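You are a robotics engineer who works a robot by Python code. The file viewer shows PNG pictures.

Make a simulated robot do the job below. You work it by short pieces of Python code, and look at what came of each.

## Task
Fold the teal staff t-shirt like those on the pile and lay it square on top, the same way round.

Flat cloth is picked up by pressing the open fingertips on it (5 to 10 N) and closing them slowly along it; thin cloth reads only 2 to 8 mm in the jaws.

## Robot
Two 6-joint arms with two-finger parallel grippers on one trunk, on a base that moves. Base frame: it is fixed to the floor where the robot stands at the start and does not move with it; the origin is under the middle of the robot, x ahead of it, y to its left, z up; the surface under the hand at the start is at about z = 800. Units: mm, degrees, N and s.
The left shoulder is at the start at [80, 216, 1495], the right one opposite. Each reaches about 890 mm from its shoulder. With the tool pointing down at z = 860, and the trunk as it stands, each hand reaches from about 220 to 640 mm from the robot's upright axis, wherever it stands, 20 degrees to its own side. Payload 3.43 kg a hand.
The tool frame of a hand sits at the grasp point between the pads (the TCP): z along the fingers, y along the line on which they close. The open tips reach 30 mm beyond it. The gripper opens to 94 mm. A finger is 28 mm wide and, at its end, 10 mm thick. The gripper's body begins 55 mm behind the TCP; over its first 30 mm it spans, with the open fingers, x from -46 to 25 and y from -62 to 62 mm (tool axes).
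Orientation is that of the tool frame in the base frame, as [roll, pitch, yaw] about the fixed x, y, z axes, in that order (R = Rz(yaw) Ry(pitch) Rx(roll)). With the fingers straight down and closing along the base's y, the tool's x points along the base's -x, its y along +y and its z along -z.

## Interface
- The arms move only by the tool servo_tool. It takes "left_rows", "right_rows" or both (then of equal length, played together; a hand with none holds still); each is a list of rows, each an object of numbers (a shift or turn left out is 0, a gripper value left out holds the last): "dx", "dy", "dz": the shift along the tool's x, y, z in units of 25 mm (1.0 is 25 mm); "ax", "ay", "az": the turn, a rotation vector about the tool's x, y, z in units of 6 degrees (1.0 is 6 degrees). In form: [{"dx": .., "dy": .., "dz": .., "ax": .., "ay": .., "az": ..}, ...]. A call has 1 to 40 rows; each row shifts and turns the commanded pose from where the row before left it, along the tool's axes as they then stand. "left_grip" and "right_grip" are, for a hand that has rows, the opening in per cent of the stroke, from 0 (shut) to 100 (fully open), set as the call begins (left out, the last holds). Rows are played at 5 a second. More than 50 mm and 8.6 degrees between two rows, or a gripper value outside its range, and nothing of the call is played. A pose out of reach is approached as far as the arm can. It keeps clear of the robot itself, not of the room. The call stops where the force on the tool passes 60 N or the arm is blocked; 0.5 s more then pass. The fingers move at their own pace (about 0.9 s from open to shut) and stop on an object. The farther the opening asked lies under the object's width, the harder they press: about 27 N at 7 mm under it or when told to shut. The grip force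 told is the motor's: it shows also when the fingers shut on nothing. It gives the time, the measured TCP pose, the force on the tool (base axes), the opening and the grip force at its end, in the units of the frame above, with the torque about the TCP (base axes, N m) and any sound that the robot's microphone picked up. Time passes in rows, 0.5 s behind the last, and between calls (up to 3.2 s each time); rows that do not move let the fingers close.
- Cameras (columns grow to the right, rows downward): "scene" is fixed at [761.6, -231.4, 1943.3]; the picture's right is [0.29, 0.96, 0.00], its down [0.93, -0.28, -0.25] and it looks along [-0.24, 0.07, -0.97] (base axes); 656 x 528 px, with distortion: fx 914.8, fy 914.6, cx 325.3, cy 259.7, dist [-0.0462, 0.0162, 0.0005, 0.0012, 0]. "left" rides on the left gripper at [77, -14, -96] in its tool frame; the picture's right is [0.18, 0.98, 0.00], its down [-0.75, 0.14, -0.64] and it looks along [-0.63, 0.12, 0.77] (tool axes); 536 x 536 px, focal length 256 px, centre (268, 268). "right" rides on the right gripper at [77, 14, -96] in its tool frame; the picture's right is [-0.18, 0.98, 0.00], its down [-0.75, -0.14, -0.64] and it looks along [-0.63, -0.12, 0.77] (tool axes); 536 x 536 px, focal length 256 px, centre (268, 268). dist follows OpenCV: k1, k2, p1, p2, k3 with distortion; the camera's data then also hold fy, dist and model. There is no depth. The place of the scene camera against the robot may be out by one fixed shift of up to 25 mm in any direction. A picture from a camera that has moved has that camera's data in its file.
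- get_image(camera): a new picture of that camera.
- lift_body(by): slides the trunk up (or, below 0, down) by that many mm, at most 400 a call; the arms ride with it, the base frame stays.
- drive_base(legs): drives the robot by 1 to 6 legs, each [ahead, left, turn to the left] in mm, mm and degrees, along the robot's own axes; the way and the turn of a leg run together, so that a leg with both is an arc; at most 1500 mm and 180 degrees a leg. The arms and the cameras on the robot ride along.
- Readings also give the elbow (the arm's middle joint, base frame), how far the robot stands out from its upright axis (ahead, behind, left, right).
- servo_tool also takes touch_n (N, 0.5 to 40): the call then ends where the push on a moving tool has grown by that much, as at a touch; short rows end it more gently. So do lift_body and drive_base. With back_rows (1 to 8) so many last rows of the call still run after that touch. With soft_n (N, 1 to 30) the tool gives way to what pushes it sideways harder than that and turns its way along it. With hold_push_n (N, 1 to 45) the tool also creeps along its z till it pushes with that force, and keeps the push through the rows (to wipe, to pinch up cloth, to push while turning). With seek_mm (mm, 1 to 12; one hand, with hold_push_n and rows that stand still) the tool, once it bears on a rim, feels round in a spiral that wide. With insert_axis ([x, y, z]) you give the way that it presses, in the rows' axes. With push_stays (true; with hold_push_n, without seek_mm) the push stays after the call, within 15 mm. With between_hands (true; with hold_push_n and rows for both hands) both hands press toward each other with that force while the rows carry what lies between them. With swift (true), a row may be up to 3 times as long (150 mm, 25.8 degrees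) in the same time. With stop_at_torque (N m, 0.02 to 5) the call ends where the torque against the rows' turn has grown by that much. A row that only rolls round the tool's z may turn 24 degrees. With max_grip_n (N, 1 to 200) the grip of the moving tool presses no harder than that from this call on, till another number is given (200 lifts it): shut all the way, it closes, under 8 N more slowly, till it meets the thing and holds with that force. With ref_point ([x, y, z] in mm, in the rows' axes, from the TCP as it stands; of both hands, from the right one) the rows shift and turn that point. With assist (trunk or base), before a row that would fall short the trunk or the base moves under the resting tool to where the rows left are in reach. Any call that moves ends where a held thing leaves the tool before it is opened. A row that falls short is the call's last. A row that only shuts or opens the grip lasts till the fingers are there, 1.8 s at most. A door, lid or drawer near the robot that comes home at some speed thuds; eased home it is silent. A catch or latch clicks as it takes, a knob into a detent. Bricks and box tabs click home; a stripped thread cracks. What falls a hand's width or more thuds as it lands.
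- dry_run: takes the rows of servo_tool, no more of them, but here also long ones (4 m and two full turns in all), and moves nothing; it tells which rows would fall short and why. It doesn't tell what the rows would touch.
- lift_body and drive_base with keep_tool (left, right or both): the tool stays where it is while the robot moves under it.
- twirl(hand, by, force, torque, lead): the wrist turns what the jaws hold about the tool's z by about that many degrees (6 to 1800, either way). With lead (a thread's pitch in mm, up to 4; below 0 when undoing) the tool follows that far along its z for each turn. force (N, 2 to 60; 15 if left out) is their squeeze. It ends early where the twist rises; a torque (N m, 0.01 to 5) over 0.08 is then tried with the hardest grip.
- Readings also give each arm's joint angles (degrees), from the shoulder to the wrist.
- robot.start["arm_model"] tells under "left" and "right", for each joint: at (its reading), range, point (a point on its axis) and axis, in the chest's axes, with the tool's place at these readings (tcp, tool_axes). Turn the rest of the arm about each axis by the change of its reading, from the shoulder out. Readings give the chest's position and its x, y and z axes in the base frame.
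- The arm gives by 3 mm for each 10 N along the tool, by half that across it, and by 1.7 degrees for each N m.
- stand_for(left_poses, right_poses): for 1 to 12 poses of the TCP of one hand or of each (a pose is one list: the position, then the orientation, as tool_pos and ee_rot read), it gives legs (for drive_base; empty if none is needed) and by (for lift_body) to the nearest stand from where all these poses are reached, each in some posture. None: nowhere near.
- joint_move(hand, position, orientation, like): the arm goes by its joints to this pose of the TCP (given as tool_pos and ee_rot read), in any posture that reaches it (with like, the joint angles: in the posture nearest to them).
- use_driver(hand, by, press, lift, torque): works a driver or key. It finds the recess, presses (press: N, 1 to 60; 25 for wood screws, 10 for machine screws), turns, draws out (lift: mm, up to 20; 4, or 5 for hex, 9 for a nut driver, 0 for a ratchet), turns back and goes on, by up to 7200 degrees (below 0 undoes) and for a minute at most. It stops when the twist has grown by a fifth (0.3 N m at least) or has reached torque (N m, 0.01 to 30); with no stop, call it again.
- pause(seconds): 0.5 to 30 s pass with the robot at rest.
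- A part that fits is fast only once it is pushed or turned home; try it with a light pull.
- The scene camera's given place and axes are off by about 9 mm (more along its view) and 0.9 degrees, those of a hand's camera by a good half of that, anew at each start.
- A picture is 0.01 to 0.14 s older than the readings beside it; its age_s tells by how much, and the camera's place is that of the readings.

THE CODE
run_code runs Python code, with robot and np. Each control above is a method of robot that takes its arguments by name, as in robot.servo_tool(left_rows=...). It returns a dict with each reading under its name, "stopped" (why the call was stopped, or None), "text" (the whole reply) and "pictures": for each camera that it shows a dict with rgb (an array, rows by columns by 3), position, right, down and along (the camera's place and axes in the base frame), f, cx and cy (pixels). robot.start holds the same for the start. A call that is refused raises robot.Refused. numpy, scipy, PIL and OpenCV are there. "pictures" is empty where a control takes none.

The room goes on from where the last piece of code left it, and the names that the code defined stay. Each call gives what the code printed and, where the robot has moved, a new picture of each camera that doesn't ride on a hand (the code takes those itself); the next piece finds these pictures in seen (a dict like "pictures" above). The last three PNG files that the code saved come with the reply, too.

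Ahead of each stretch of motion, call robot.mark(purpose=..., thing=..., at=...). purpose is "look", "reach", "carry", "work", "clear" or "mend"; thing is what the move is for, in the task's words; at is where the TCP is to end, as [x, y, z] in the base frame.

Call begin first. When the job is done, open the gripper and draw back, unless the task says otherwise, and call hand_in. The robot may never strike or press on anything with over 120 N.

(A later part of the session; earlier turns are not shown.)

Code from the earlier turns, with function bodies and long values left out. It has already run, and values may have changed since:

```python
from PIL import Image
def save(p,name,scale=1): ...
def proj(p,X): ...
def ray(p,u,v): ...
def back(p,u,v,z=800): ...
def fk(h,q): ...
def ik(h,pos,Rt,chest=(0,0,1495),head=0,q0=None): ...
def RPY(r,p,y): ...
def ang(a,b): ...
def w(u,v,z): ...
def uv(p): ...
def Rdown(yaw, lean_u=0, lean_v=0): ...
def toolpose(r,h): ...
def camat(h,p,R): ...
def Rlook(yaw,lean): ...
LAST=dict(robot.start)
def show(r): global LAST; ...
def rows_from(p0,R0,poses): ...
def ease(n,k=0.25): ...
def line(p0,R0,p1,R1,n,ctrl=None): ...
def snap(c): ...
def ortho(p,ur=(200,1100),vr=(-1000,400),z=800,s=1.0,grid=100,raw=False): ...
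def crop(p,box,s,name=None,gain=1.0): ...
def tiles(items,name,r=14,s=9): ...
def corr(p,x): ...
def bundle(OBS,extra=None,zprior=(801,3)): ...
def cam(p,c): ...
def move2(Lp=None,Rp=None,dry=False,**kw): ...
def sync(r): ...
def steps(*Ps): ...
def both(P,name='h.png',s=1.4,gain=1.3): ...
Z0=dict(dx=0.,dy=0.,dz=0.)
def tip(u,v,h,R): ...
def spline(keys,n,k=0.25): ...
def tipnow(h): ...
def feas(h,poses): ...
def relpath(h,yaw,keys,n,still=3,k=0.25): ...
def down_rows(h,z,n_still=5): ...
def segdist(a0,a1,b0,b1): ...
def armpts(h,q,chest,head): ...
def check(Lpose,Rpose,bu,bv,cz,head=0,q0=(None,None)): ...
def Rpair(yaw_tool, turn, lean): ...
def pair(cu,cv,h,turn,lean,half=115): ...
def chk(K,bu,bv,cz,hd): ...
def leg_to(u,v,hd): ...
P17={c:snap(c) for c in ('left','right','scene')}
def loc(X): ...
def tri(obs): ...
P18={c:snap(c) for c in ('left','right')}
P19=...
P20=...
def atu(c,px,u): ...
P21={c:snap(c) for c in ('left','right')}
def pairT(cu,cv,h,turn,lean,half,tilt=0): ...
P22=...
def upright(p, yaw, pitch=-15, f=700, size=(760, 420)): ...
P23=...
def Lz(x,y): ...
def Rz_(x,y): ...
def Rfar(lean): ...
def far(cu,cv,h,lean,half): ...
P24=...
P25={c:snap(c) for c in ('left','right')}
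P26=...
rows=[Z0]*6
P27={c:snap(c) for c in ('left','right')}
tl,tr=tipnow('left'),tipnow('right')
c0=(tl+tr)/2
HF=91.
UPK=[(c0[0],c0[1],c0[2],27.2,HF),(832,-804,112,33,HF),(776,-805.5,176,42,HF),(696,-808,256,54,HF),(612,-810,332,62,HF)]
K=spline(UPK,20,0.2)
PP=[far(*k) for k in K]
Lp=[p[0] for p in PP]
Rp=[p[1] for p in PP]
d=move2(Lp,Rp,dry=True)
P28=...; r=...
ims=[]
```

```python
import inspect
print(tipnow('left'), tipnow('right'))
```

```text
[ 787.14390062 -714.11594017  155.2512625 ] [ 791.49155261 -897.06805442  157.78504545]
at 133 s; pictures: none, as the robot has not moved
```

```python
P={c:cam(snap(c),c) for c in ('left','right')}
both(P,'h.png',s=1.5,gain=1.3)
S=snap('scene'); Image.fromarray(S['rgb']).save('s.png')
for c in P: print(c, uv(P[c]['position']).round(0), P[c]['along'])
show(LAST)
```

```text
left [ 652. -733. 1004.] [ 0.98086324  0.0440316  -0.18979603]
right [ 648. -886. 1010.] [ 0.96206474 -0.20291923 -0.18279899]
t 133.0 stopped: None base [-28.9, -812.5, -4.5] chest z 1292.8
  left uvz [ 768.1 -714.5  980.9] rot [180.0, 39.5, 175.6] F [2.3, -1.6, -3.2] w 8.2 g 25.5 q [-15.2, 33.7, 0.0, 86.5, -9.8, -81.8, 13.3]
  right uvz [ 772.3 -897.4  983.3] rot [180.0, 39.9, 175.4] F [-1.5, 1.1, 2.8] w 8.0 g 21.7 q [-12.5, 32.8, 0.0, 88.5, -8.2, -82.1, 10.9]
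   ["left joints allow a turn about the tool's z of: [180.0, -160.0]", "right joints allow a turn about the tool's z of: [160.0, -180.0]"]
at 133 s; pictures: h.png, s.png
```

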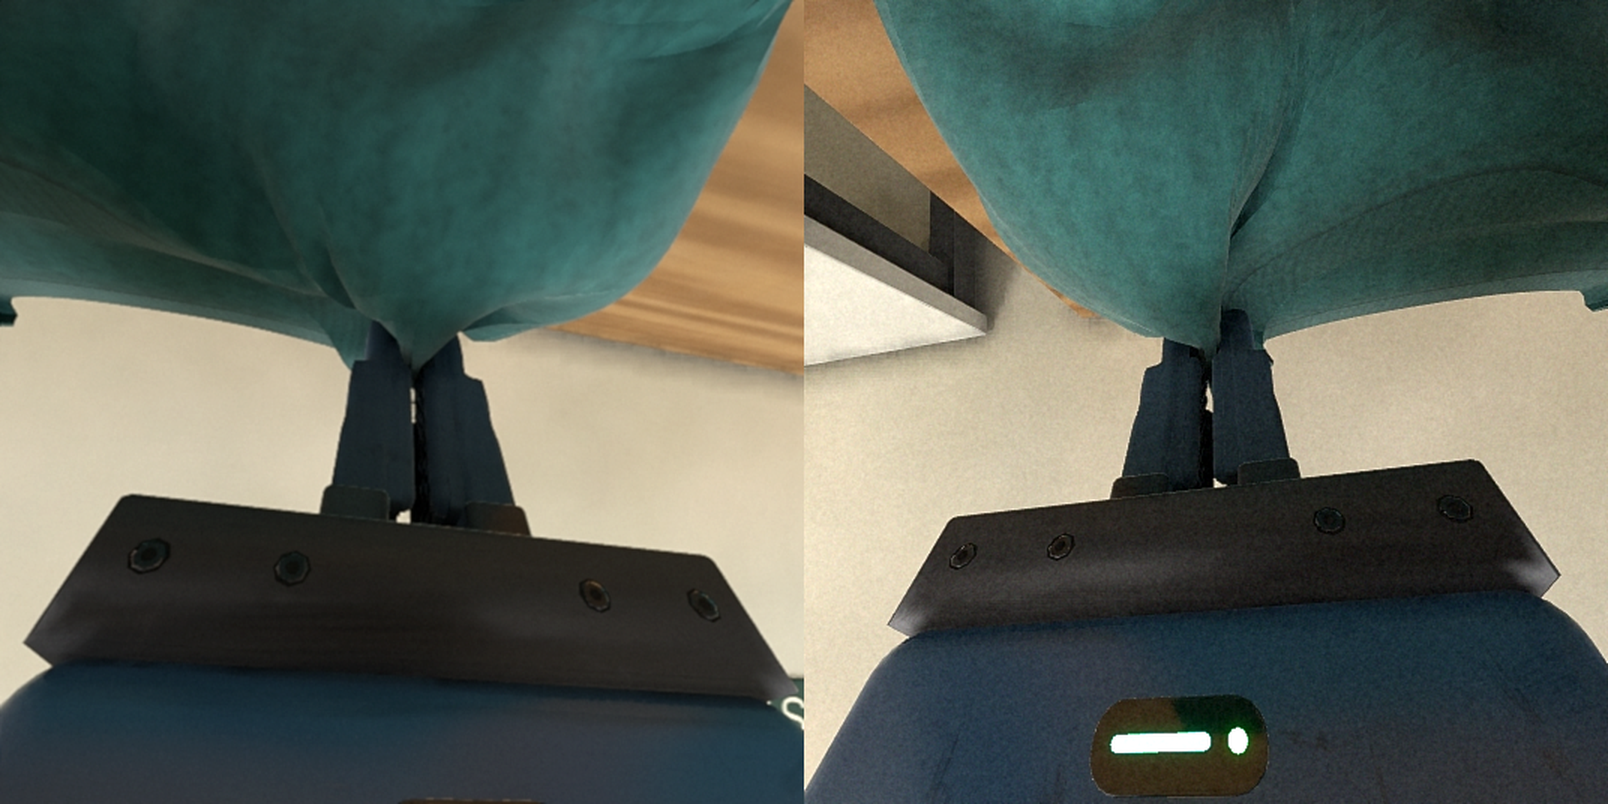

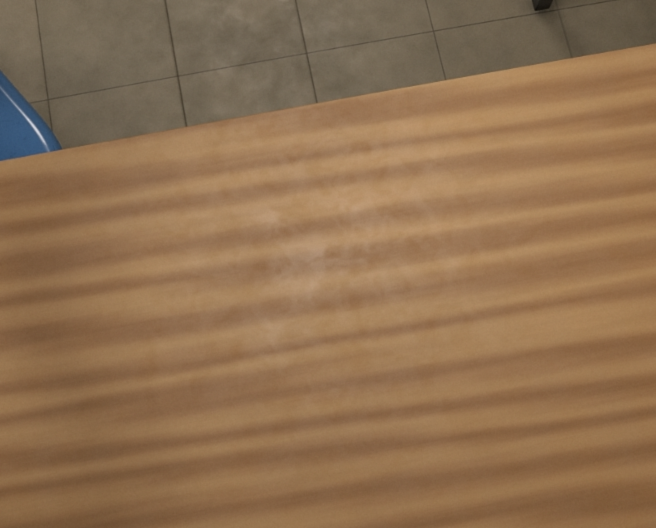

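```python
import os,time
print(os.getcwd()); 
for f in sorted(os.listdir('.'),key=os.path.getmtime): print(f, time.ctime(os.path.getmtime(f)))
for k,v in list(globals().items()):
    if isinstance(v,dict) and not k.startswith('_'):
        if 'left' in v and isinstance(v['left'],dict) and 'rgb' in v['left']: print('PAIR',k,uv(v['left']['position']).round(0),uv(v['right']['position']).round(0) if 'right' in v else None)
        elif 'rgb' in v: print('PIC',k,uv(v['position']).round(0))
        elif 'left_width' in v: print('READ',k,v.get('clock'),v['left_width'],v['right_width'])
```

```text
/workdir/runs/start0
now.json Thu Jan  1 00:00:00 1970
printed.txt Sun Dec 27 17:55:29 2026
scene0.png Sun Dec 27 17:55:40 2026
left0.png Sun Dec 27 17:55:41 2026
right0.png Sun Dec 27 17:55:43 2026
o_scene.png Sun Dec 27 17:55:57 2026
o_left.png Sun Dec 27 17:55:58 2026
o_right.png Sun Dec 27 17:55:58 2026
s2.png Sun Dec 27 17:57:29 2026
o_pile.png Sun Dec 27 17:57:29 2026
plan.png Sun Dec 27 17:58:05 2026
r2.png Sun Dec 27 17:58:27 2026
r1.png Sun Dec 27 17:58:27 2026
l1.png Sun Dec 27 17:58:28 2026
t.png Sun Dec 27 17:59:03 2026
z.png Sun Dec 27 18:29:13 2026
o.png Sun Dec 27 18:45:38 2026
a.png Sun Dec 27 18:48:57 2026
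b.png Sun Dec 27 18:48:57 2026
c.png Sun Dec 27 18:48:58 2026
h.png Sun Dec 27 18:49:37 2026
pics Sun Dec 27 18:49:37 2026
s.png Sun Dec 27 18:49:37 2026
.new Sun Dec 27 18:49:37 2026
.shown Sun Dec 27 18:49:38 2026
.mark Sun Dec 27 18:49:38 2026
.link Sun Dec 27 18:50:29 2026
PAIR P0 [ 489.  101. 1108.] [ 410. -298. 1137.]
READ r 133.0 8.2 8.0
PIC S [ 781. -155. 1943.]
READ st 0.0 94.0 94.0
READ LAST 133.0 8.2 8.0
PAIR P1 [ 494.  -98. 1108.] [ 376. -488. 1137.]
PAIR P3 [520. 233. 944.] [ 525. -537.  944.]
PAIR P4 [520. 233. 928.] [ 524. -537.  929.]
PAIR P5 [ 554.  234. 1165.] [ 555. -539. 1168.]
PIC cl [ 726. -732.  982.]
PIC cr [ 722. -888.  988.]
PAIR P6 [298. 236. 929.] [ 297. -540.  930.]
PAIR P7 [ 307.  235. 1002.] [ 307. -542. 1003.]
PAIR P8 [589. 230. 940.] [ 583. -536.  943.]
PAIR P9 [589. 231. 928.] [ 584. -536.  929.]
PAIR P10 [ 310.  234. 1154.] [ 307. -540. 1156.]
PAIR P11 [589. 235. 942.] [ 583. -541.  942.]
PAIR P12 [ 587.  236. 1011.] [ 581. -541. 1012.]
PAIR P13 [ 185.  277. 1012.] [ 665. -334. 1012.]
PAIR P14 [ 277. -158.  952.] [ 662. -160.  953.]
PAIR P15 [ 280. -161.  929.] [ 665. -161.  931.]
PAIR P16 [ 281. -160. 1015.] [ 665. -161. 1017.]
PAIR P17 [ 282.  102. 1294.] [ 528. -191. 1293.]
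PIC cs [ 782. -150. 1925.]
PAIR P18 [ 571. -654. 1293.] [  575. -1038.  1294.]
PAIR P19 [ 812. -614. 1208.] [ 820. -998. 1209.]
PIC cl7 [ 574. -655. 1290.]
PIC cr7 [  572. -1040.  1297.]
PAIR P20 [ 466. -623.  941.] [  475. -1007.   940.]
PAIR P21 [ 798. -660. 1272.] [ 804. -957. 1273.]
PAIR P22 [ 465. -621.  945.] [  473. -1009.   943.]
PAIR P [ 652. -733. 1004.] [ 648. -886. 1010.]
PAIR P23 [ 466. -572. 1172.] [  478. -1051.  1174.]
PAIR P24 [ 723. -732. 1136.] [ 724. -888. 1136.]
PAIR P25 [ 723. -732.  985.] [ 724. -888.  985.]
PAIR P26 [ 731. -731.  947.] [ 736. -883.  949.]
PAIR P27 [ 733. -730.  947.] [ 737. -883.  950.]
PAIR P28 [ 649. -733. 1006.] [ 651. -885. 1008.]
at 133 s; pictures: none, as the robot has not moved
```

```python
def C(Pk,c):
    p=Pk[c]
    return cam(p,c)
ims=[]
for Pk in (P19,P21,P23):
    ims.append(np.hstack([np.array(ortho(C(Pk,c),ur=(480,980),vr=(-1030,-590),z=872,s=1.2)) for c in ('left','right')]))
a=np.clip(np.vstack(ims)*1.4,0,255).astype(np.uint8)
Image.fromarray(a).save('a.png')
def rot(Pk): return np.hstack([Pk[c]['rgb'][::-1,::-1] for c in ('left','right')])
Image.fromarray(np.clip(np.vstack([rot(P24),rot(P25)])*1.4,0,255).astype(np.uint8)).resize((1500,1500),Image.LANCZOS).save('b.png')
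Image.fromarray(np.clip(np.vstack([rot(P26),rot(P27)])*1.4,0,255).astype(np.uint8)).resize((1500,1500),Image.LANCZOS).save('c.png')
```

```text
at 133 s; pictures: a.png, b.png, c.png
```

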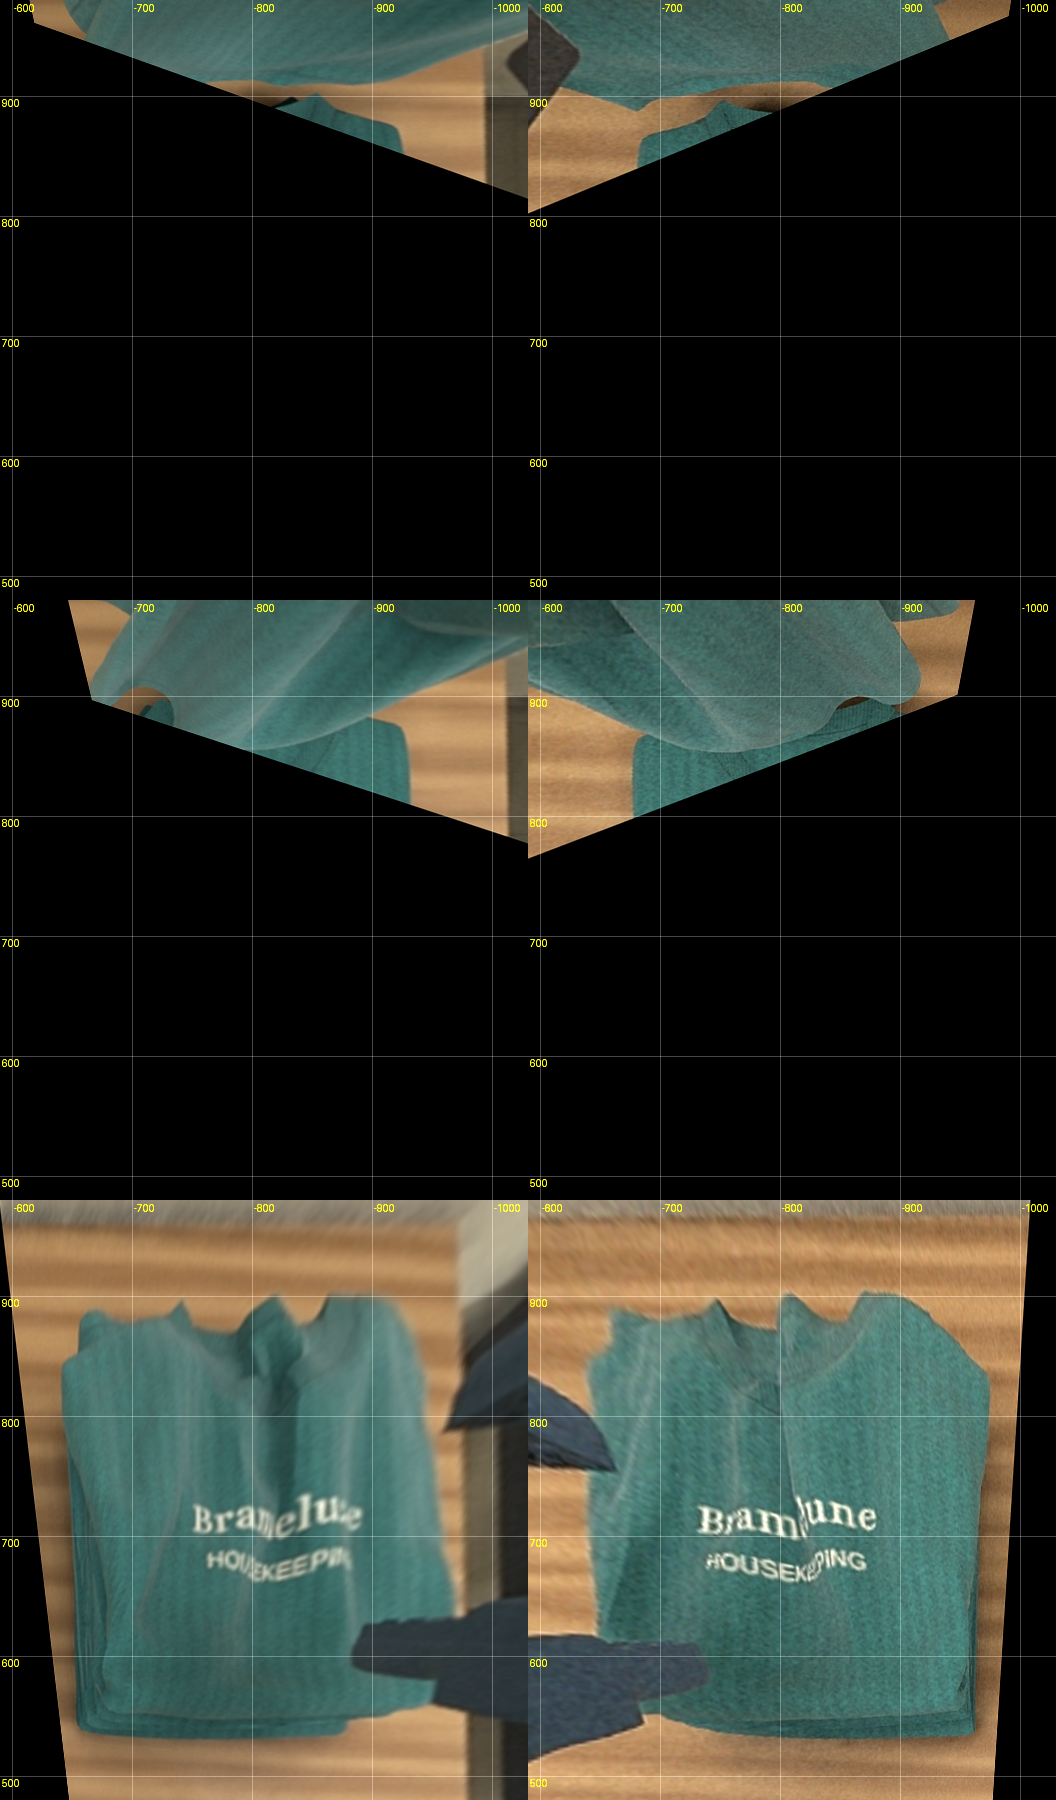

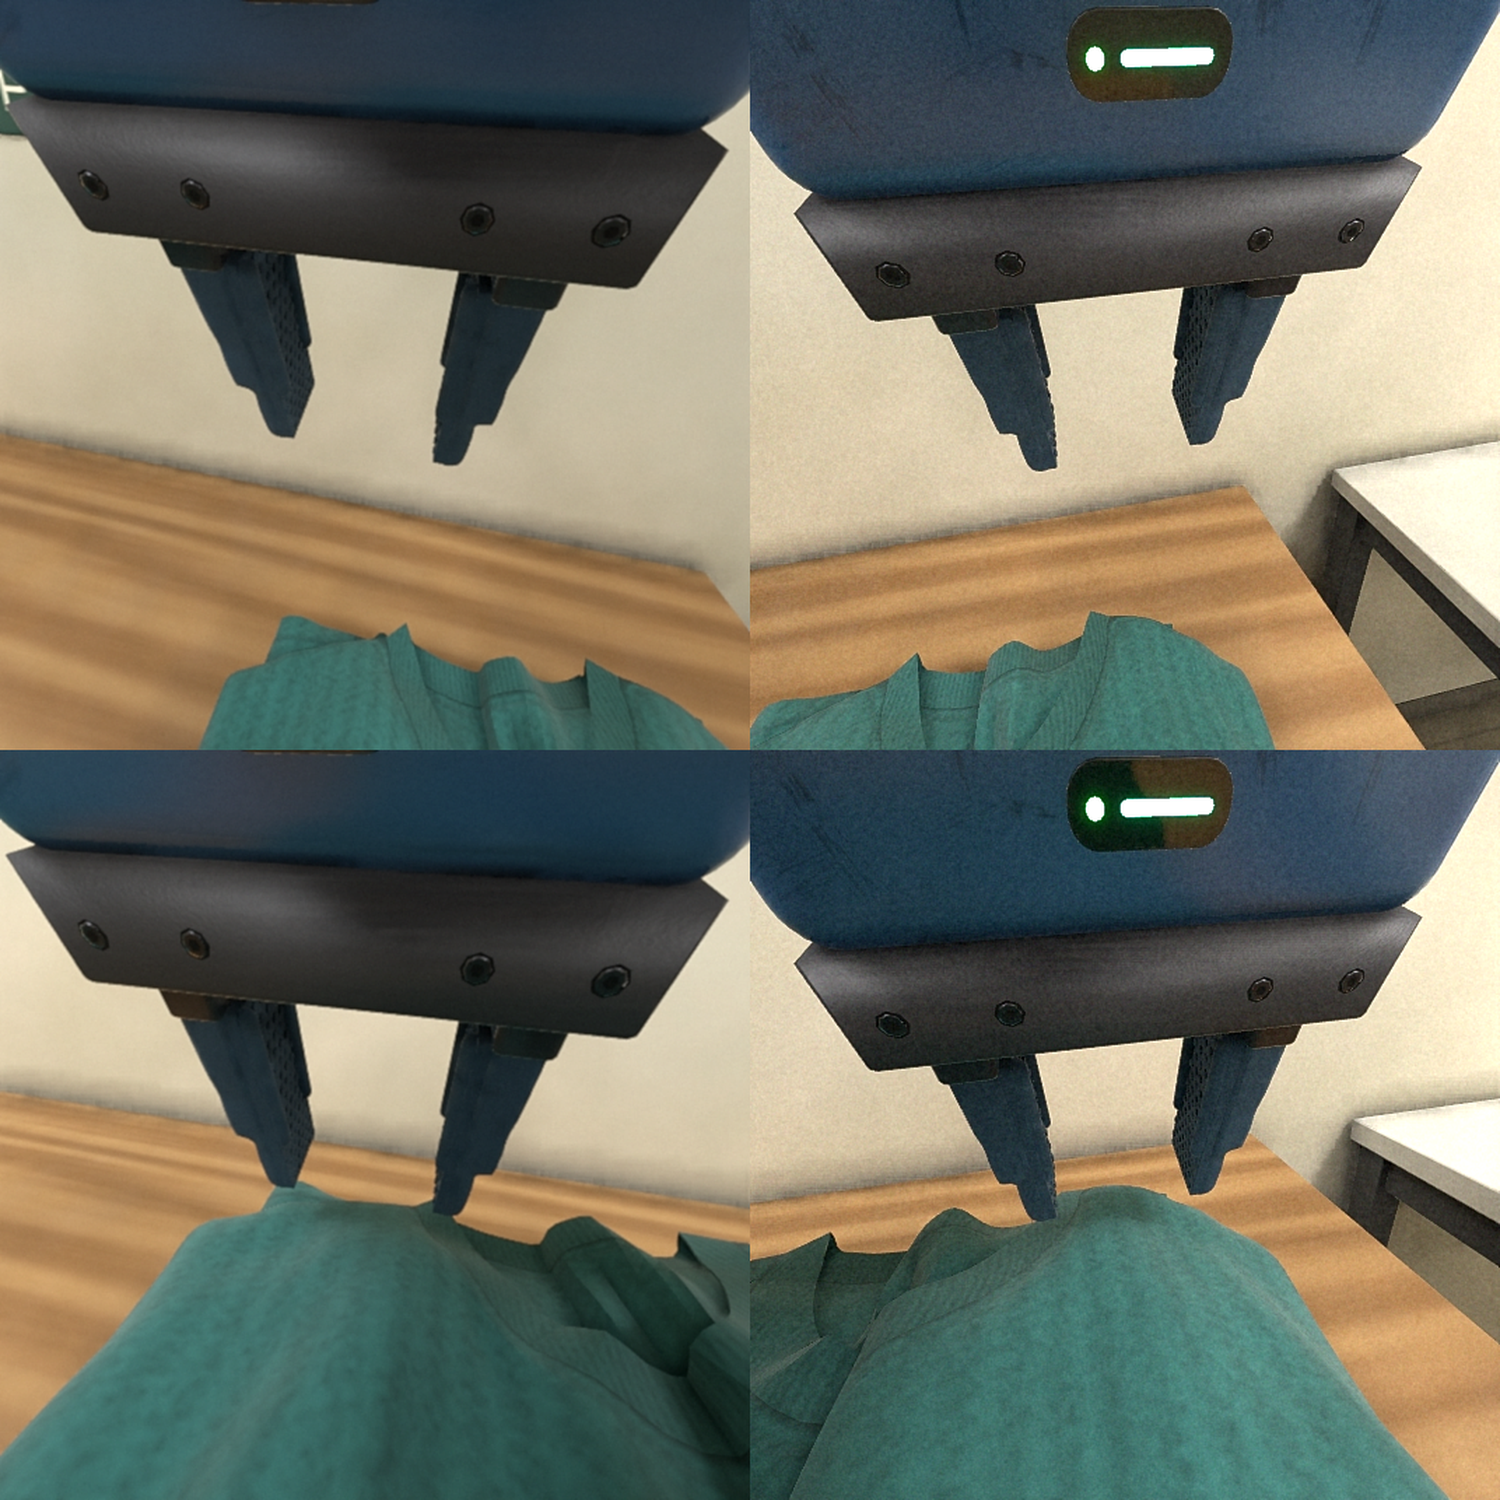

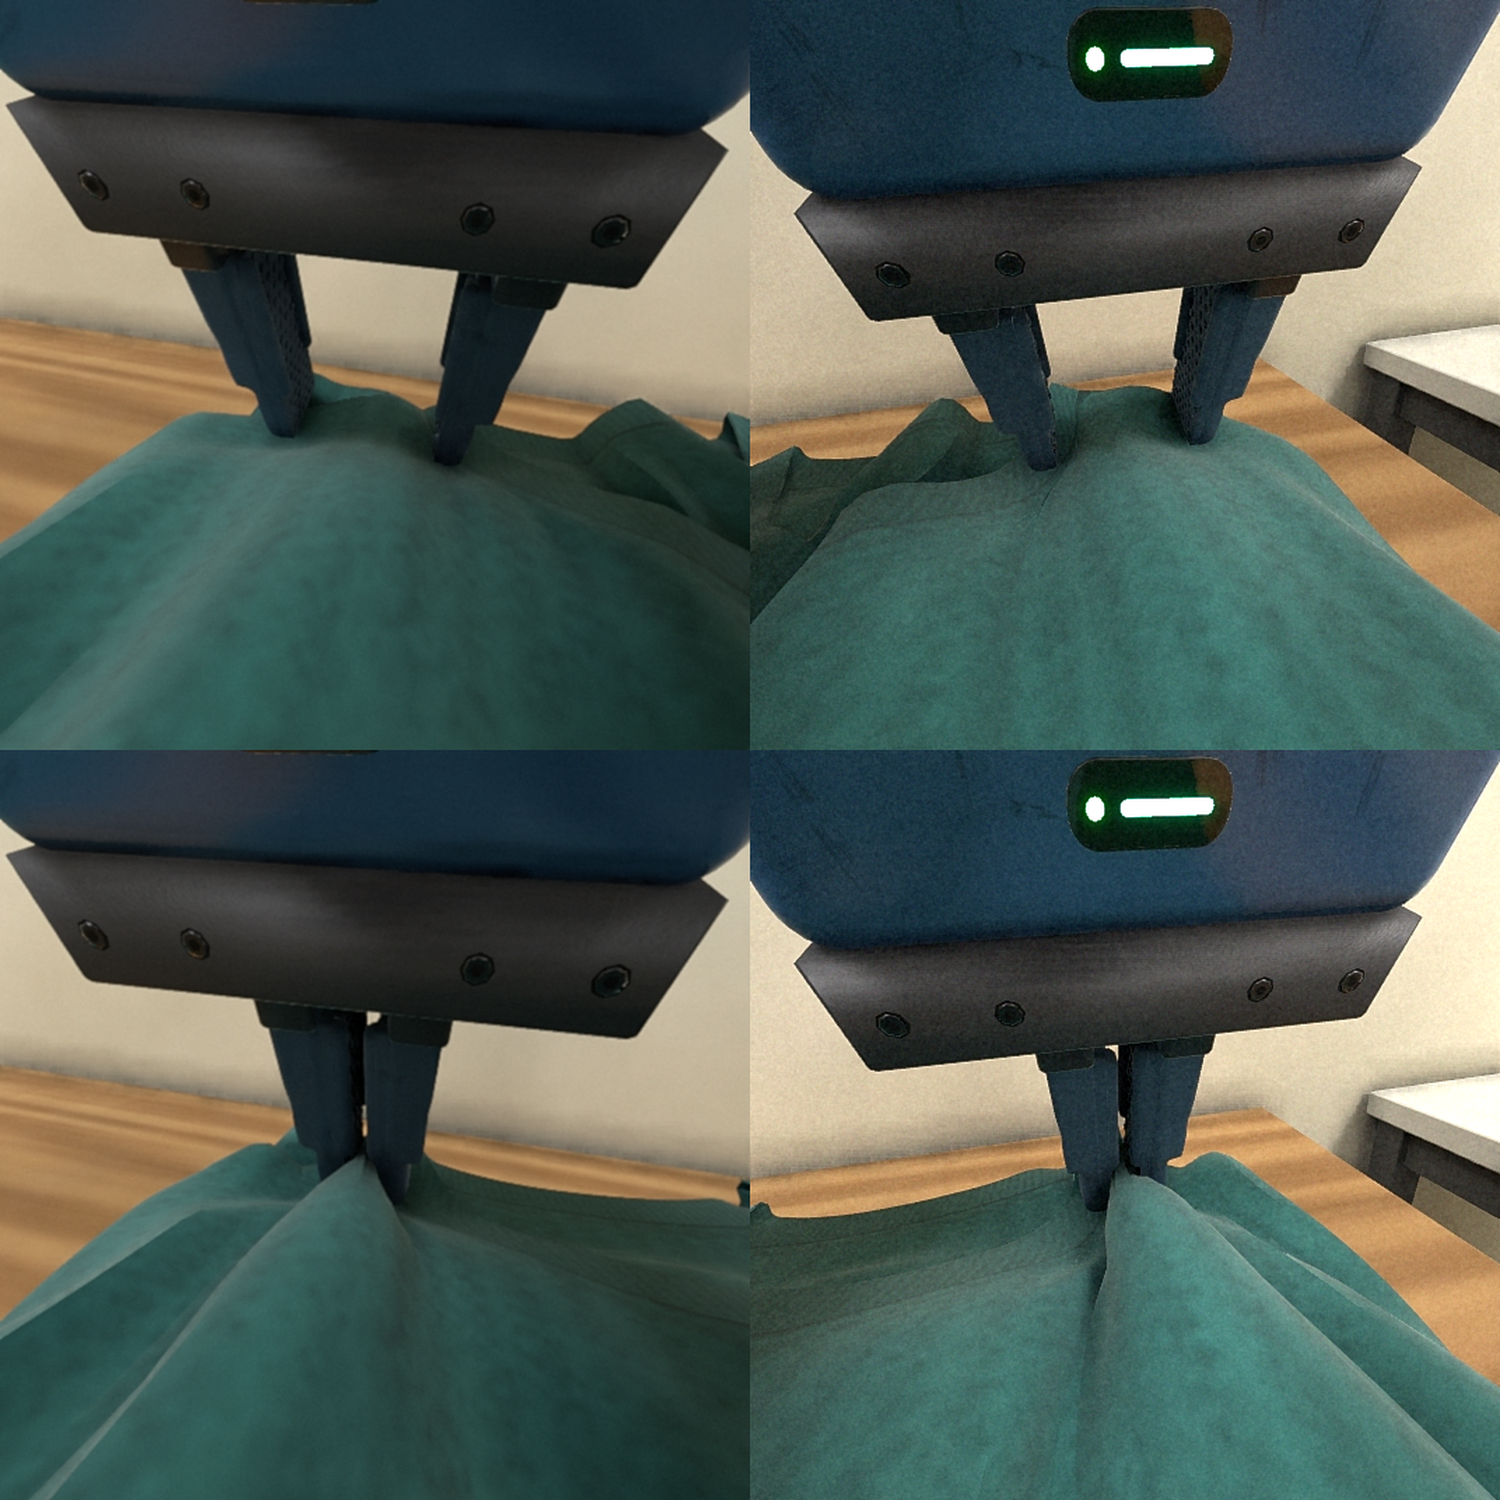

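```python
import shutil,sys
print(sys.version, os.cpu_count(), shutil.which('gcc'), shutil.which('cc'))
try:
    import numba; print('numba',numba.__version__)
except Exception as e: print('no numba')
p=robot.start['pictures']['scene']
try: p=cam(p,'scene')
except Exception as e: print(e)
ortho(p,ur=(250,1100),vr=(-700,400),z=802,s=1.1,grid=50).save('a.png')
def rot(Pk): return np.hstack([Pk[c]['rgb'] for c in ('left','right')])
Image.fromarray(np.clip(np.vstack([rot(P17),rot(P18),rot(P19)])*1.4,0,255).astype(np.uint8)).save('b.png')
Image.fromarray(np.clip(np.vstack([rot(P20),rot(P21),rot(P22)])*1.4,0,255).astype(np.uint8)).save('c.png')
```

```text
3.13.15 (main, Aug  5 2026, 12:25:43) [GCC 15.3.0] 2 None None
no numba
at 133 s; pictures: a.png, b.png, c.png
```

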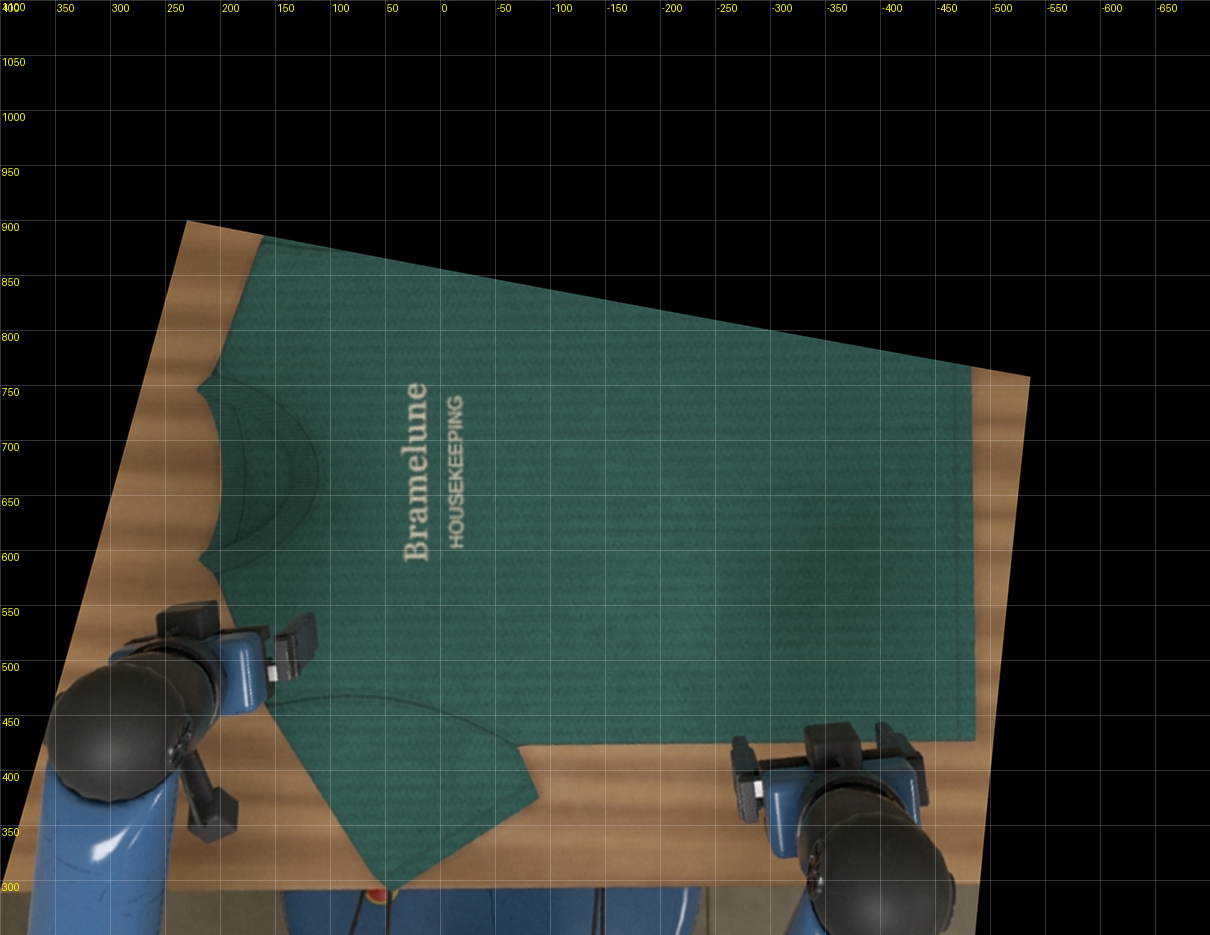

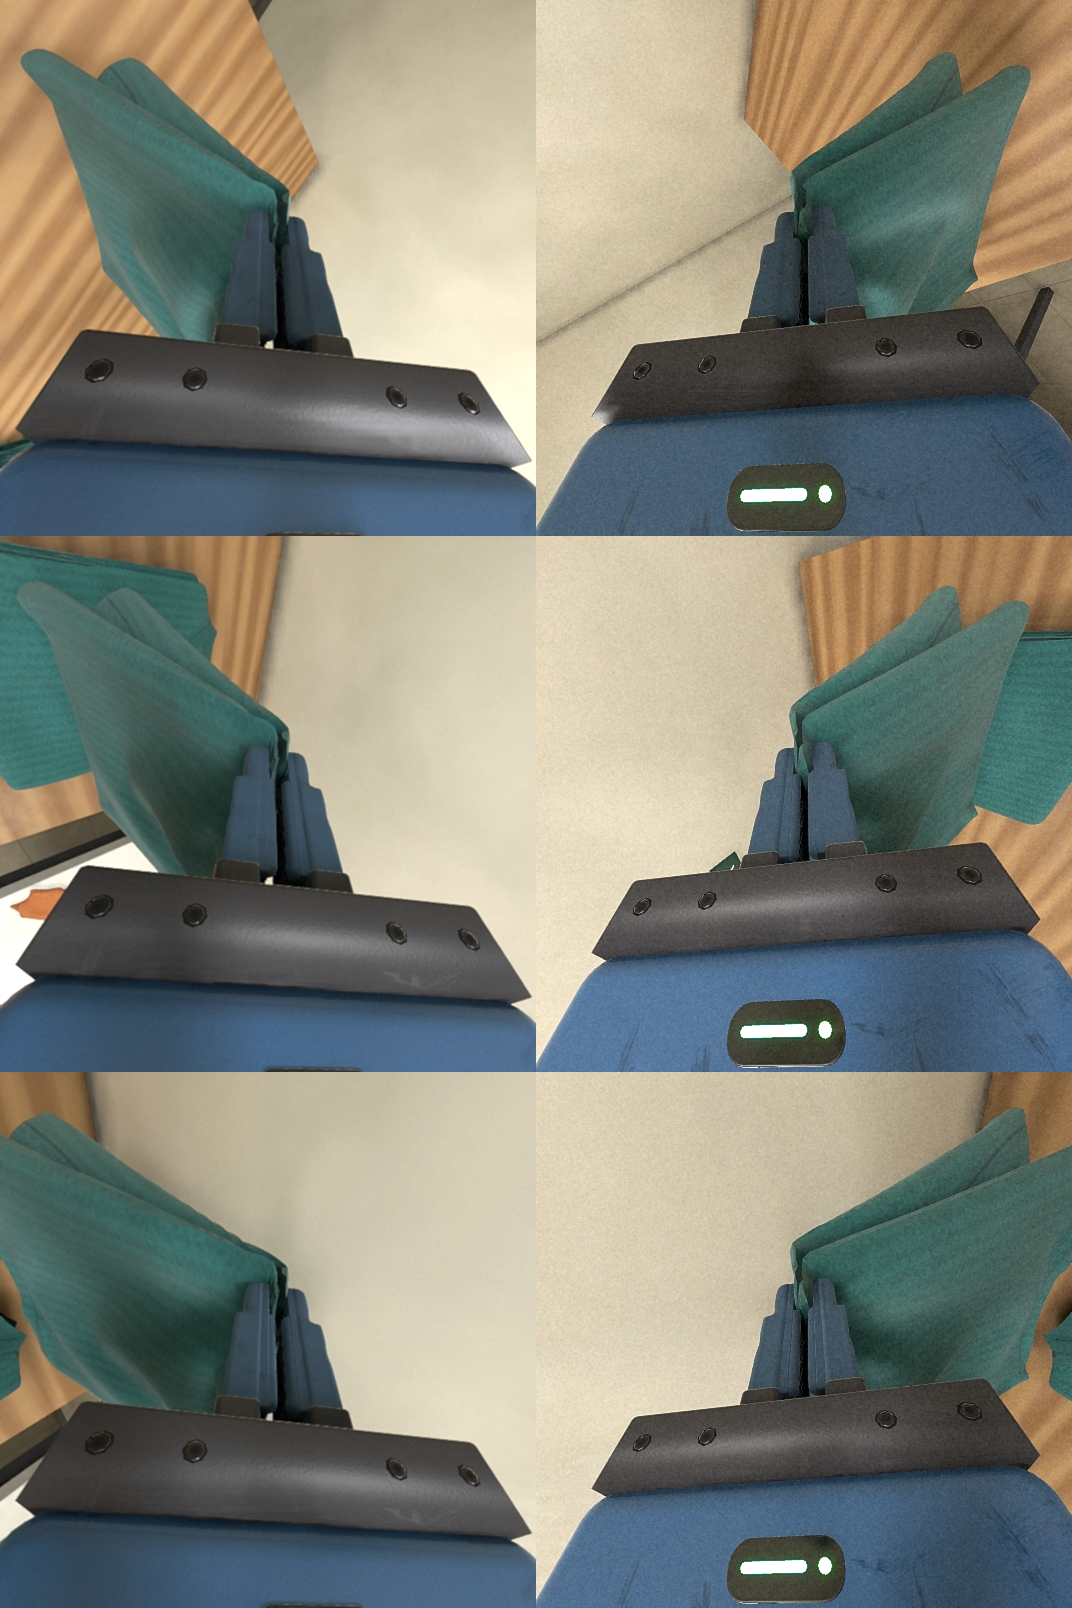

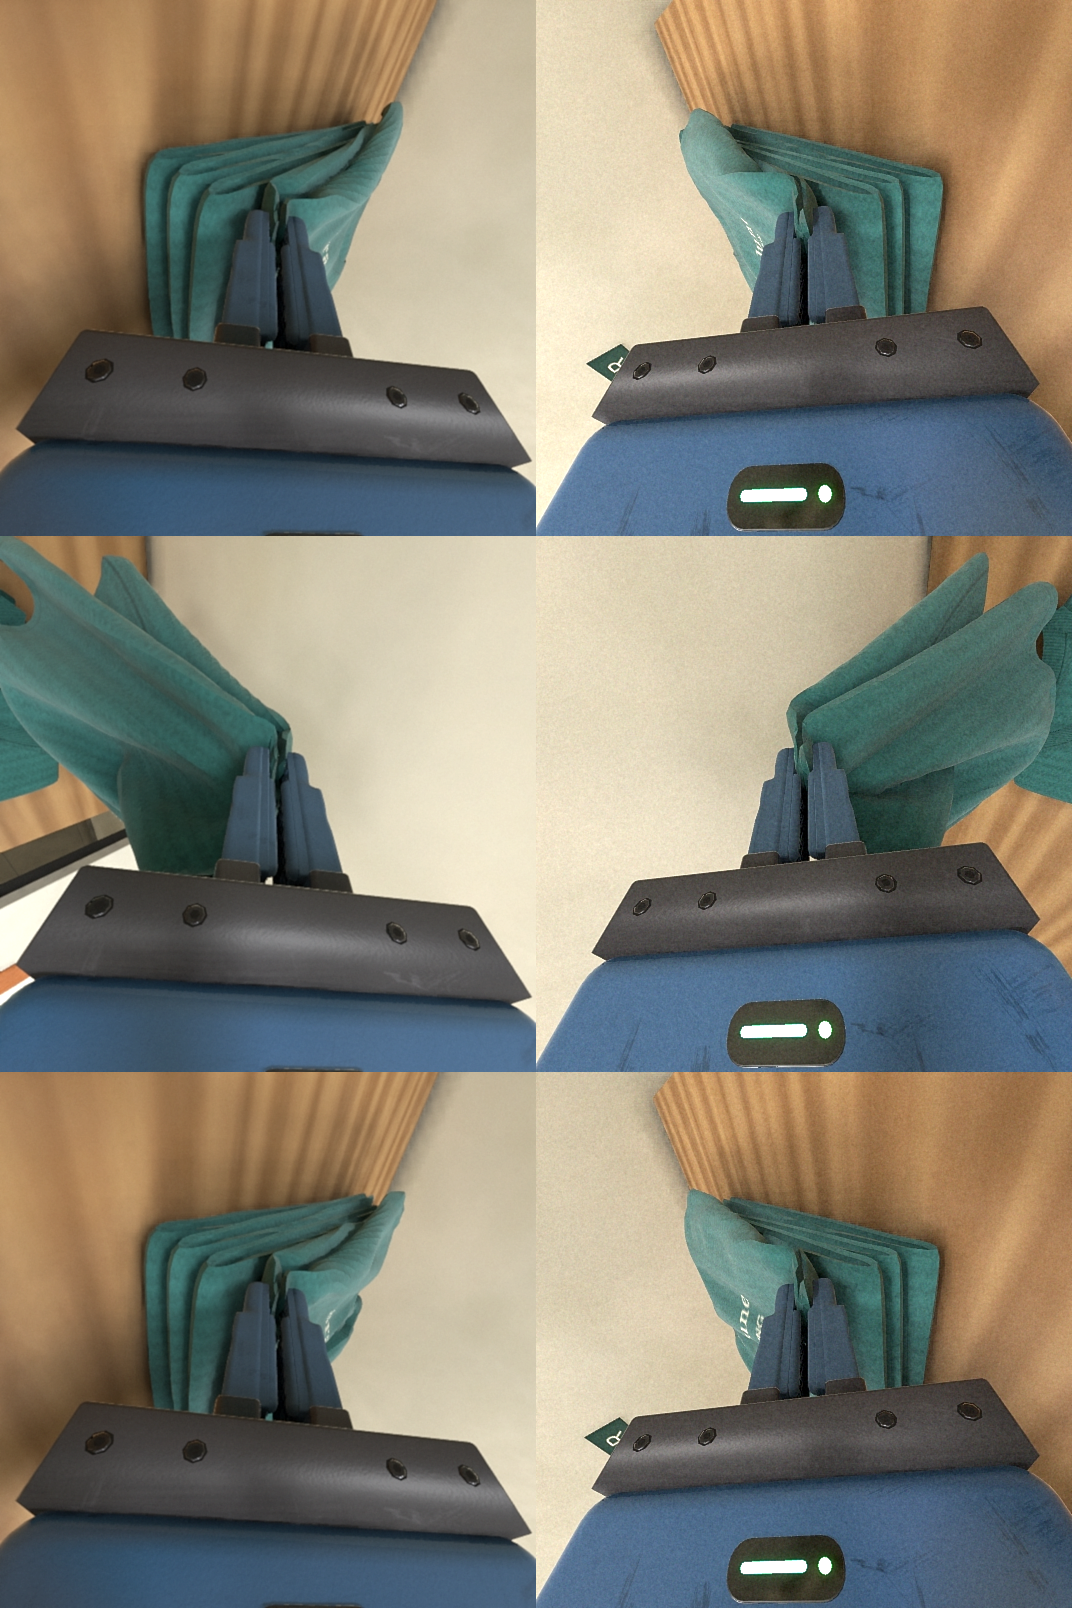

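```python
src='''
import numpy as np, scipy.sparse as sp, time, copy, cv2
from scipy.spatial import Delaunay, cKDTree
from PIL import Image, ImageDraw
HALF=[(0,-22),(40,-19),(66,-10),(78,0),(92,-14),(210,-60),(380,-178),(295,-311),(247,-291),(243,-707),(0,-707)]
POLY=np.array(HALF+[(-b,a) for b,a in HALF[-2:0:-1]],float)   # (b lateral, a length)
def inside(P):
    c=POLY.astype(np.float32).reshape(-1,1,2)
    return np.array([cv2.pointPolygonTest(c,(float(x),float(y)),True) for x,y in P])
def mesh(s=20):
    B=[]
    for i in range(len(POLY)):
        p,q=POLY[i],POLY[(i+1)%len(POLY)]; n=max(1,round(np.linalg.norm(q-p)/s))
        B+=[p+(q-p)*k/n for k in range(n)]
    G=np.array([(b,a) for b in np.arange(-20,21)*s for a in -357+np.arange(-20,21)*s],float)
    G=G[inside(G)>0.55*s]
    ij=np.round((G-[0,-357])/s).astype(int); J=G+0.01*np.where((ij.sum(1)%2==0)[:,None],1,0)*0
    M=np.vstack([B,G]); rs=np.random.RandomState(0)
    T=Delaunay(M+rs.randn(*M.shape)*0.01).simplices
    a=M[T[:,1]]-M[T[:,0]]; b=M[T[:,2]]-M[T[:,0]]; ar=(a[:,0]*b[:,1]-a[:,1]*b[:,0])/2
    T=np.where((ar<0)[:,None],T[:,::-1],T); k=(inside(M[T].mean(1))>0.5)&(abs(ar)>10)
    return M,T[k],abs(ar[k])
def closest(p,a,b,c):
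    ab=b-a; ac=c-a; ap=p-a
    dot=lambda x,y:np.einsum('ij,ij->i',x,y)
    A=dot(ab,ab);Bq=dot(ab,ac);C=dot(ac,ac);d1=dot(ab,ap);d2=dot(ac,ap)
    det=A*C-Bq*Bq+1e-9; s=(C*d1-Bq*d2)/det; t=(A*d2-Bq*d1)/det
    ins=(s>=0)&(t>=0)&(s+t<=1)
    f=lambda s,t:A*s*s+2*Bq*s*t+C*t*t-2*d1*s-2*d2*t
    s1=np.clip(d1/A,0,1); t2=np.clip(d2/C,0,1); t3=np.clip((A-Bq+d2-d1)/(A-2*Bq+C),0,1)
    f1=f(s1,0);f2=f(0,t2);f3=f(1-t3,t3)
    m1=(f1<=f2)&(f1<=f3); m2=(~m1)&(f2<=f3)
    S=np.where(ins,s,np.where(m1,s1,np.where(m2,0,1-t3))); Tt=np.where(ins,t,np.where(m1,0,np.where(m2,t2,t3)))
    d=ap-S[:,None]*ab-Tt[:,None]*ac
    return S,Tt,d
class Cloth:
    def __init__(s,c=16,mu=0.6,mug=0.8,th=4.0,shear=0.3,comp=0.3,sp_=20):
        s.M,s.T,ar=mesh(sp_); M,T=s.M,s.T; N=s.N=len(M); s.mu=mu; s.mug=mug; s.th=th; s.comp=comp; s.sp=sp_
        m=np.bincount(T.ravel(),np.repeat(ar/3,3),N)/sp_**2; s.w=m.copy(); s.m=np.maximum(m,0.8)
        E={}
        for t in T:
            for i in range(3): E.setdefault(tuple(sorted((t[i],t[(i+1)%3]))),[]).append(t[(i+2)%3])
        e=np.array(list(E)); d=M[e[:,0]]-M[e[:,1]]; s.l0=np.linalg.norm(d,axis=1)
        diag=(abs(abs(d[:,0])-sp_)<.1)&(abs(abs(d[:,1])-sp_)<.1)
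        s.k=3e5*np.where(diag,shear,1.0)
        s.D=sp.csr_matrix((np.tile([1.,-1.],len(e)),(np.repeat(np.arange(len(e)),2),e.ravel())),shape=(len(e),N)); s.DT=s.D.T.tocsr()
        def cot(a,b): return a@b/abs(a[0]*b[1]-a[1]*b[0])
        R=[];Cc=[];Vv=[];n=0
        for (i,j),o in E.items():
            if len(o)<2: continue
            x0,x1,x2,x3=M[i],M[j],M[o[0]],M[o[1]]
            e0=x1-x0;e1=x2-x0;e2=x3-x0;e3=x2-x1;e4=x3-x1
            c01,c02,c03,c04=cot(e0,e1),cot(e0,e2),cot(-e0,e3),cot(-e0,e4)
            A=(abs(e0[0]*e1[1]-e0[1]*e1[0])+abs(e0[0]*e2[1]-e0[1]*e2[0]))/2
            K=np.array([c03+c04,c01+c02,-c01-c03,-c02-c04])*np.sqrt(1/A)
            R+=[n]*4;Cc+=[i,j,o[0],o[1]];Vv+=list(K);n+=1
        K=sp.csr_matrix((Vv,(R,Cc)),shape=(n,N)); s.Q=((K.T@K)*(9810*c**3/sp_**2)).tocsr()
        s.v=np.zeros((N,3)); s.keys=np.zeros(0,np.int64); s.tang=np.zeros((0,3)); s.gt=np.zeros((N,3)); s.pin={}; s.box=None; s.z0=0; s.t=0
        s.tc=M[T].mean(1); s.sph={}
    def strip(s,W=280):
        b,a=s.M.T; x=np.zeros((s.N,3)); x[:,0]=a+357
        for sg,zl in ((1,2.),(-1,8.)):
            k=b*sg>=0; r=(22-zl)/2; b0=W/2-r; q=b[k]*sg-b0; ph=np.clip(q/r,0,np.pi)
            x[k,1]=sg*(b0+np.minimum(q,0)+r*np.sin(ph)-np.maximum(q-np.pi*r,0)); x[k,2]=zl+r+r*np.cos(ph)
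        s.x=x
    def broad(s):
        x=s.x; C=x[s.T].mean(1)
        m=cKDTree(x).sparse_distance_matrix(cKDTree(C),s.sp*0.75+11,output_type='ndarray'); i=m['i']; j=m['j']
        k=np.linalg.norm(s.M[i]-s.tc[j],axis=1)>s.sp*1.15; i=i[k]; j=j[k]; T=s.T[j]
        k=(T!=i[:,None]).all(1); i=i[k];j=j[k];T=T[k]
        _,_,d=closest(x[i],x[T[:,0]],x[T[:,1]],x[T[:,2]]); k=np.linalg.norm(d,axis=1)<s.th+5
        key=np.sort(i[k].astype(np.int64)*10000+j[k]); s.bi=key//10000; s.bj=key%10000
    def narrow(s):
        x=s.x; i=s.bi; T=s.T[s.bj]; S,Tt,d=closest(x[i],x[T[:,0]],x[T[:,1]],x[T[:,2]]); L=np.linalg.norm(d,axis=1)
        k=np.where(L<s.th+1.5)[0]; i=i[k];T=T[k];S=S[k];Tt=Tt[k]; s.n=d[k]/(L[k,None]+1e-9)
        key=i*10000+s.bj[k]; tang=np.zeros((len(k),3))
        if len(s.keys):
            p=np.minimum(np.searchsorted(s.keys,key),len(s.keys)-1); ok=s.keys[p]==key; tang[ok]=s.tang[p[ok]]
        s.keys=key; s.tang=tang
        s.S=sp.csr_matrix((np.c_[np.ones(len(k)),S+Tt-1,-S,-Tt].ravel(),np.c_[i,T].ravel(),np.arange(len(k)+1)*4),shape=(len(k),s.N)); s.ST=s.S.T
    def ground(s):
        x=s.x; g=x[:,2]-s.z0; n=np.zeros_like(x); n[:,2]=1
        if s.box is not None:
            u0,u1,hw,zt=s.box; r=6
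            q=np.c_[np.clip(x[:,0],u0+r,u1-r),np.clip(x[:,1],-hw+r,hw-r),np.minimum(x[:,2],zt-r)]
            d=x-q; L=np.linalg.norm(d,axis=1)+1e-9; k=L-r<g; g=np.where(k,L-r,g); n=np.where(k[:,None],d/L[:,None],n)
        return g,n
    def grab(s,name,p,r=14,layers=None):
        d=np.linalg.norm(s.x[:,:2]-np.array(p[:2]),axis=1); k=d<r
        if layers is not None: k&=layers
        i=np.where(k)[0]; s.pin[name]=(i,s.x[i]-np.array(p)); return i
    def grabm(s,name,mpts):
        i=np.array([np.argmin(np.linalg.norm(s.M-np.array(m),axis=1)) for m in mpts]); p=s.x[i].mean(0)
        s.pin[name]=(i,s.x[i]-p); return p
    def run(s,T,path=None,damp=3.0):
        dt=1e-3; n=int(T/dt); dot=lambda x,y:np.einsum('ij,ij->i',x,y); kc=4e4
        for it in range(n):
            if it%16==0: s.broad()
            if it%4==0: s.narrow()
            x,v=s.x,s.v
            d=s.D@x; L=np.sqrt(dot(d,d)); e=d/L[:,None]; st=L-s.l0
            f=s.k*np.where(st>0,st,st*s.comp)+25*dot(s.D@v,e)
            F=-(s.DT@(e*f[:,None]))-s.Q@(x+0.002*v); F[:,2]-=9810*s.w
            if len(s.keys):
                d=s.S@x; dv=s.S@v; vn=dot(dv,s.n); pen=s.th-dot(d,s.n)
                fn=np.where(pen>0,np.maximum(kc*pen-15*vn,0),0)
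                t=s.tang+dv*dt; t-=s.n*dot(t,s.n)[:,None]; tl=np.sqrt(dot(t,t))+1e-12
                t*=np.minimum(1,s.mu*fn/(1.5e4*tl))[:,None]; s.tang=t
                F+=s.ST@(s.n*fn[:,None]-1.5e4*t)
            g,nn=s.ground(); pen=2-g; fn=np.where(pen>0,np.maximum(1e5*pen-80*dot(v,nn),0),0)
            t=s.gt+v*dt; t-=nn*dot(t,nn)[:,None]; tl=np.sqrt(dot(t,t))+1e-12; t*=np.minimum(1,s.mug*fn/(4e4*tl))[:,None]; s.gt=t
            F+=nn*fn[:,None]-4e4*t
            v+=dt*(F/s.m[:,None]-damp*v)
            if path is not None:
                for name,p in path((it+1)/n).items():
                    if name in s.pin:
                        i,o=s.pin[name]; v[i]=(np.array(p)+o-x[i])/dt
            else:
                for i,o in s.pin.values(): v[i]=0
            x+=dt*v
        s.t+=T
    def copy(s): return copy.deepcopy(s)
    def draw(s,view='top',sc=1.0,box=None):
        x=s.x; T=s.T; n=np.cross(x[T[:,1]]-x[T[:,0]],x[T[:,2]]-x[T[:,0]]); n/=np.linalg.norm(n,axis=1)[:,None]+1e-9
        if view in('top','bot'): P=np.c_[230-x[:,1],400-x[:,0]]; dep=x[:,2]*(1 if view=='top' else -1); e=np.array([0,0,1. if view=='top' else -1]); sz=(460,460)
        elif view=='far': P=np.c_[230-x[:,1],400-x[:,2]]; dep=x[:,0]; e=np.array([1.,0,0]); sz=(460,460)
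        elif view=='side': P=np.c_[60+x[:,0],400-x[:,2]]; dep=-x[:,1]; e=np.array([0,-1.,0]); sz=(460,460)
        W=int(sz[0]*sc); img=np.full((W,W,3),235,np.uint8); zb=np.full((W,W),-1e9); P=P*sc
        ne=n@e; li=e+np.array([.3,.5,.3]); li/=np.linalg.norm(li); sh=0.35+0.65*abs(n@li)
        for k,t in enumerate(T):
            p=P[t]; x0,y0=np.maximum(np.floor(p.min(0)).astype(int),0); x1,y1=np.minimum(np.ceil(p.max(0)).astype(int)+1,W)
            if x1<=x0 or y1<=y0: continue
            a=p[1]-p[0]; b=p[2]-p[0]; det=a[0]*b[1]-a[1]*b[0]
            if abs(det)<1e-6: continue
            X,Y=np.meshgrid(np.arange(x0,x1)-p[0,0],np.arange(y0,y1)-p[0,1]); u=(X*b[1]-Y*b[0])/det; v=(Y*a[0]-X*a[1])/det
            z=dep[t[0]]*(1-u-v)+dep[t[1]]*u+dep[t[2]]*v; m=(u>=-.01)&(v>=-.01)&(u+v<=1.01)&(z>zb[y0:y1,x0:x1])
            b_,a_=s.tc[k]; col=np.array((60,190,170) if abs(b_)<140 else ((230,150,60) if abs(b_)<247 else (220,70,70)))*(1 if a_>-357 else .7)
            if ne[k]>0: col=col*.6+np.array([0,0,90])
            zb[y0:y1,x0:x1][m]=z[m]; img[y0:y1,x0:x1][m]=col*sh[k]
        im=Image.fromarray(img); d=ImageDraw.Draw(im)
        if view in('top','bot'): d.rectangle([90*sc,45*sc,370*sc,400*sc],outline=(0,0,0))
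        return np.array(im)
    def stats(s):
        x=s.x; top=s.M[:,1]>-357
        ws=[np.ptp(x[top&(x[:,0]>a)&(x[:,0]<a+60),1]) if (top&(x[:,0]>a)&(x[:,0]<a+60)).any() else 0 for a in (0,70,140,210,270)]
        return 'u %.0f..%.0f v %.0f..%.0f widths %s hem %.0f zmax %.0f z90 %.0f'%(x[:,0].min(),x[:,0].max(),x[:,1].min(),x[:,1].max(),np.round(ws).astype(int),np.ptp(x[~top,1]),x[:,2].max(),np.percentile(x[:,2],90))
def keyp(K):
    from scipy.interpolate import PchipInterpolator
    n=list(K); A=np.hstack([np.array(K[k],float) for k in n]); d=np.r_[0,np.cumsum(np.linalg.norm(np.diff(A,axis=0),axis=1)+1e-3)]
    f=PchipInterpolator(d/d[-1],A); tab=f(np.clip((lambda t:t-0.7*np.sin(2*np.pi*t)/(2*np.pi))(np.linspace(0,1,20001)),0,1))
    return lambda t:{k:(lambda q,i:tab[i,3*j:3*j+3]*(1-(q-i))+tab[min(i+1,20000),3*j:3*j+3]*(q-i))(t*20000,int(t*20000)) for j,k in enumerate(n)}
def sym(keys): return keyp({'L':[(u,v,z) for u,v,z in keys],'R':[(u,-v,z) for u,v,z in keys]})
'''
import types
cs_=types.ModuleType('cs_'); exec(src,cs_.__dict__)
t0=time.time()
c0=cs_.Cloth(c=16); c0.strip(); print(c0.N,len(c0.T))
c0.run(0.8,damp=10); print(time.time()-t0, c0.stats())
Image.fromarray(np.hstack([c0.draw('top'),c0.draw('bot'),c0.draw('far')])).save('a.png')
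```

```text
957 1782
1.3664345741271973 u -350..356 v -144..141 widths [277 277 276 276 282] hem 280 zmax 21 z90 10
at 133 s; pictures: a.png
```

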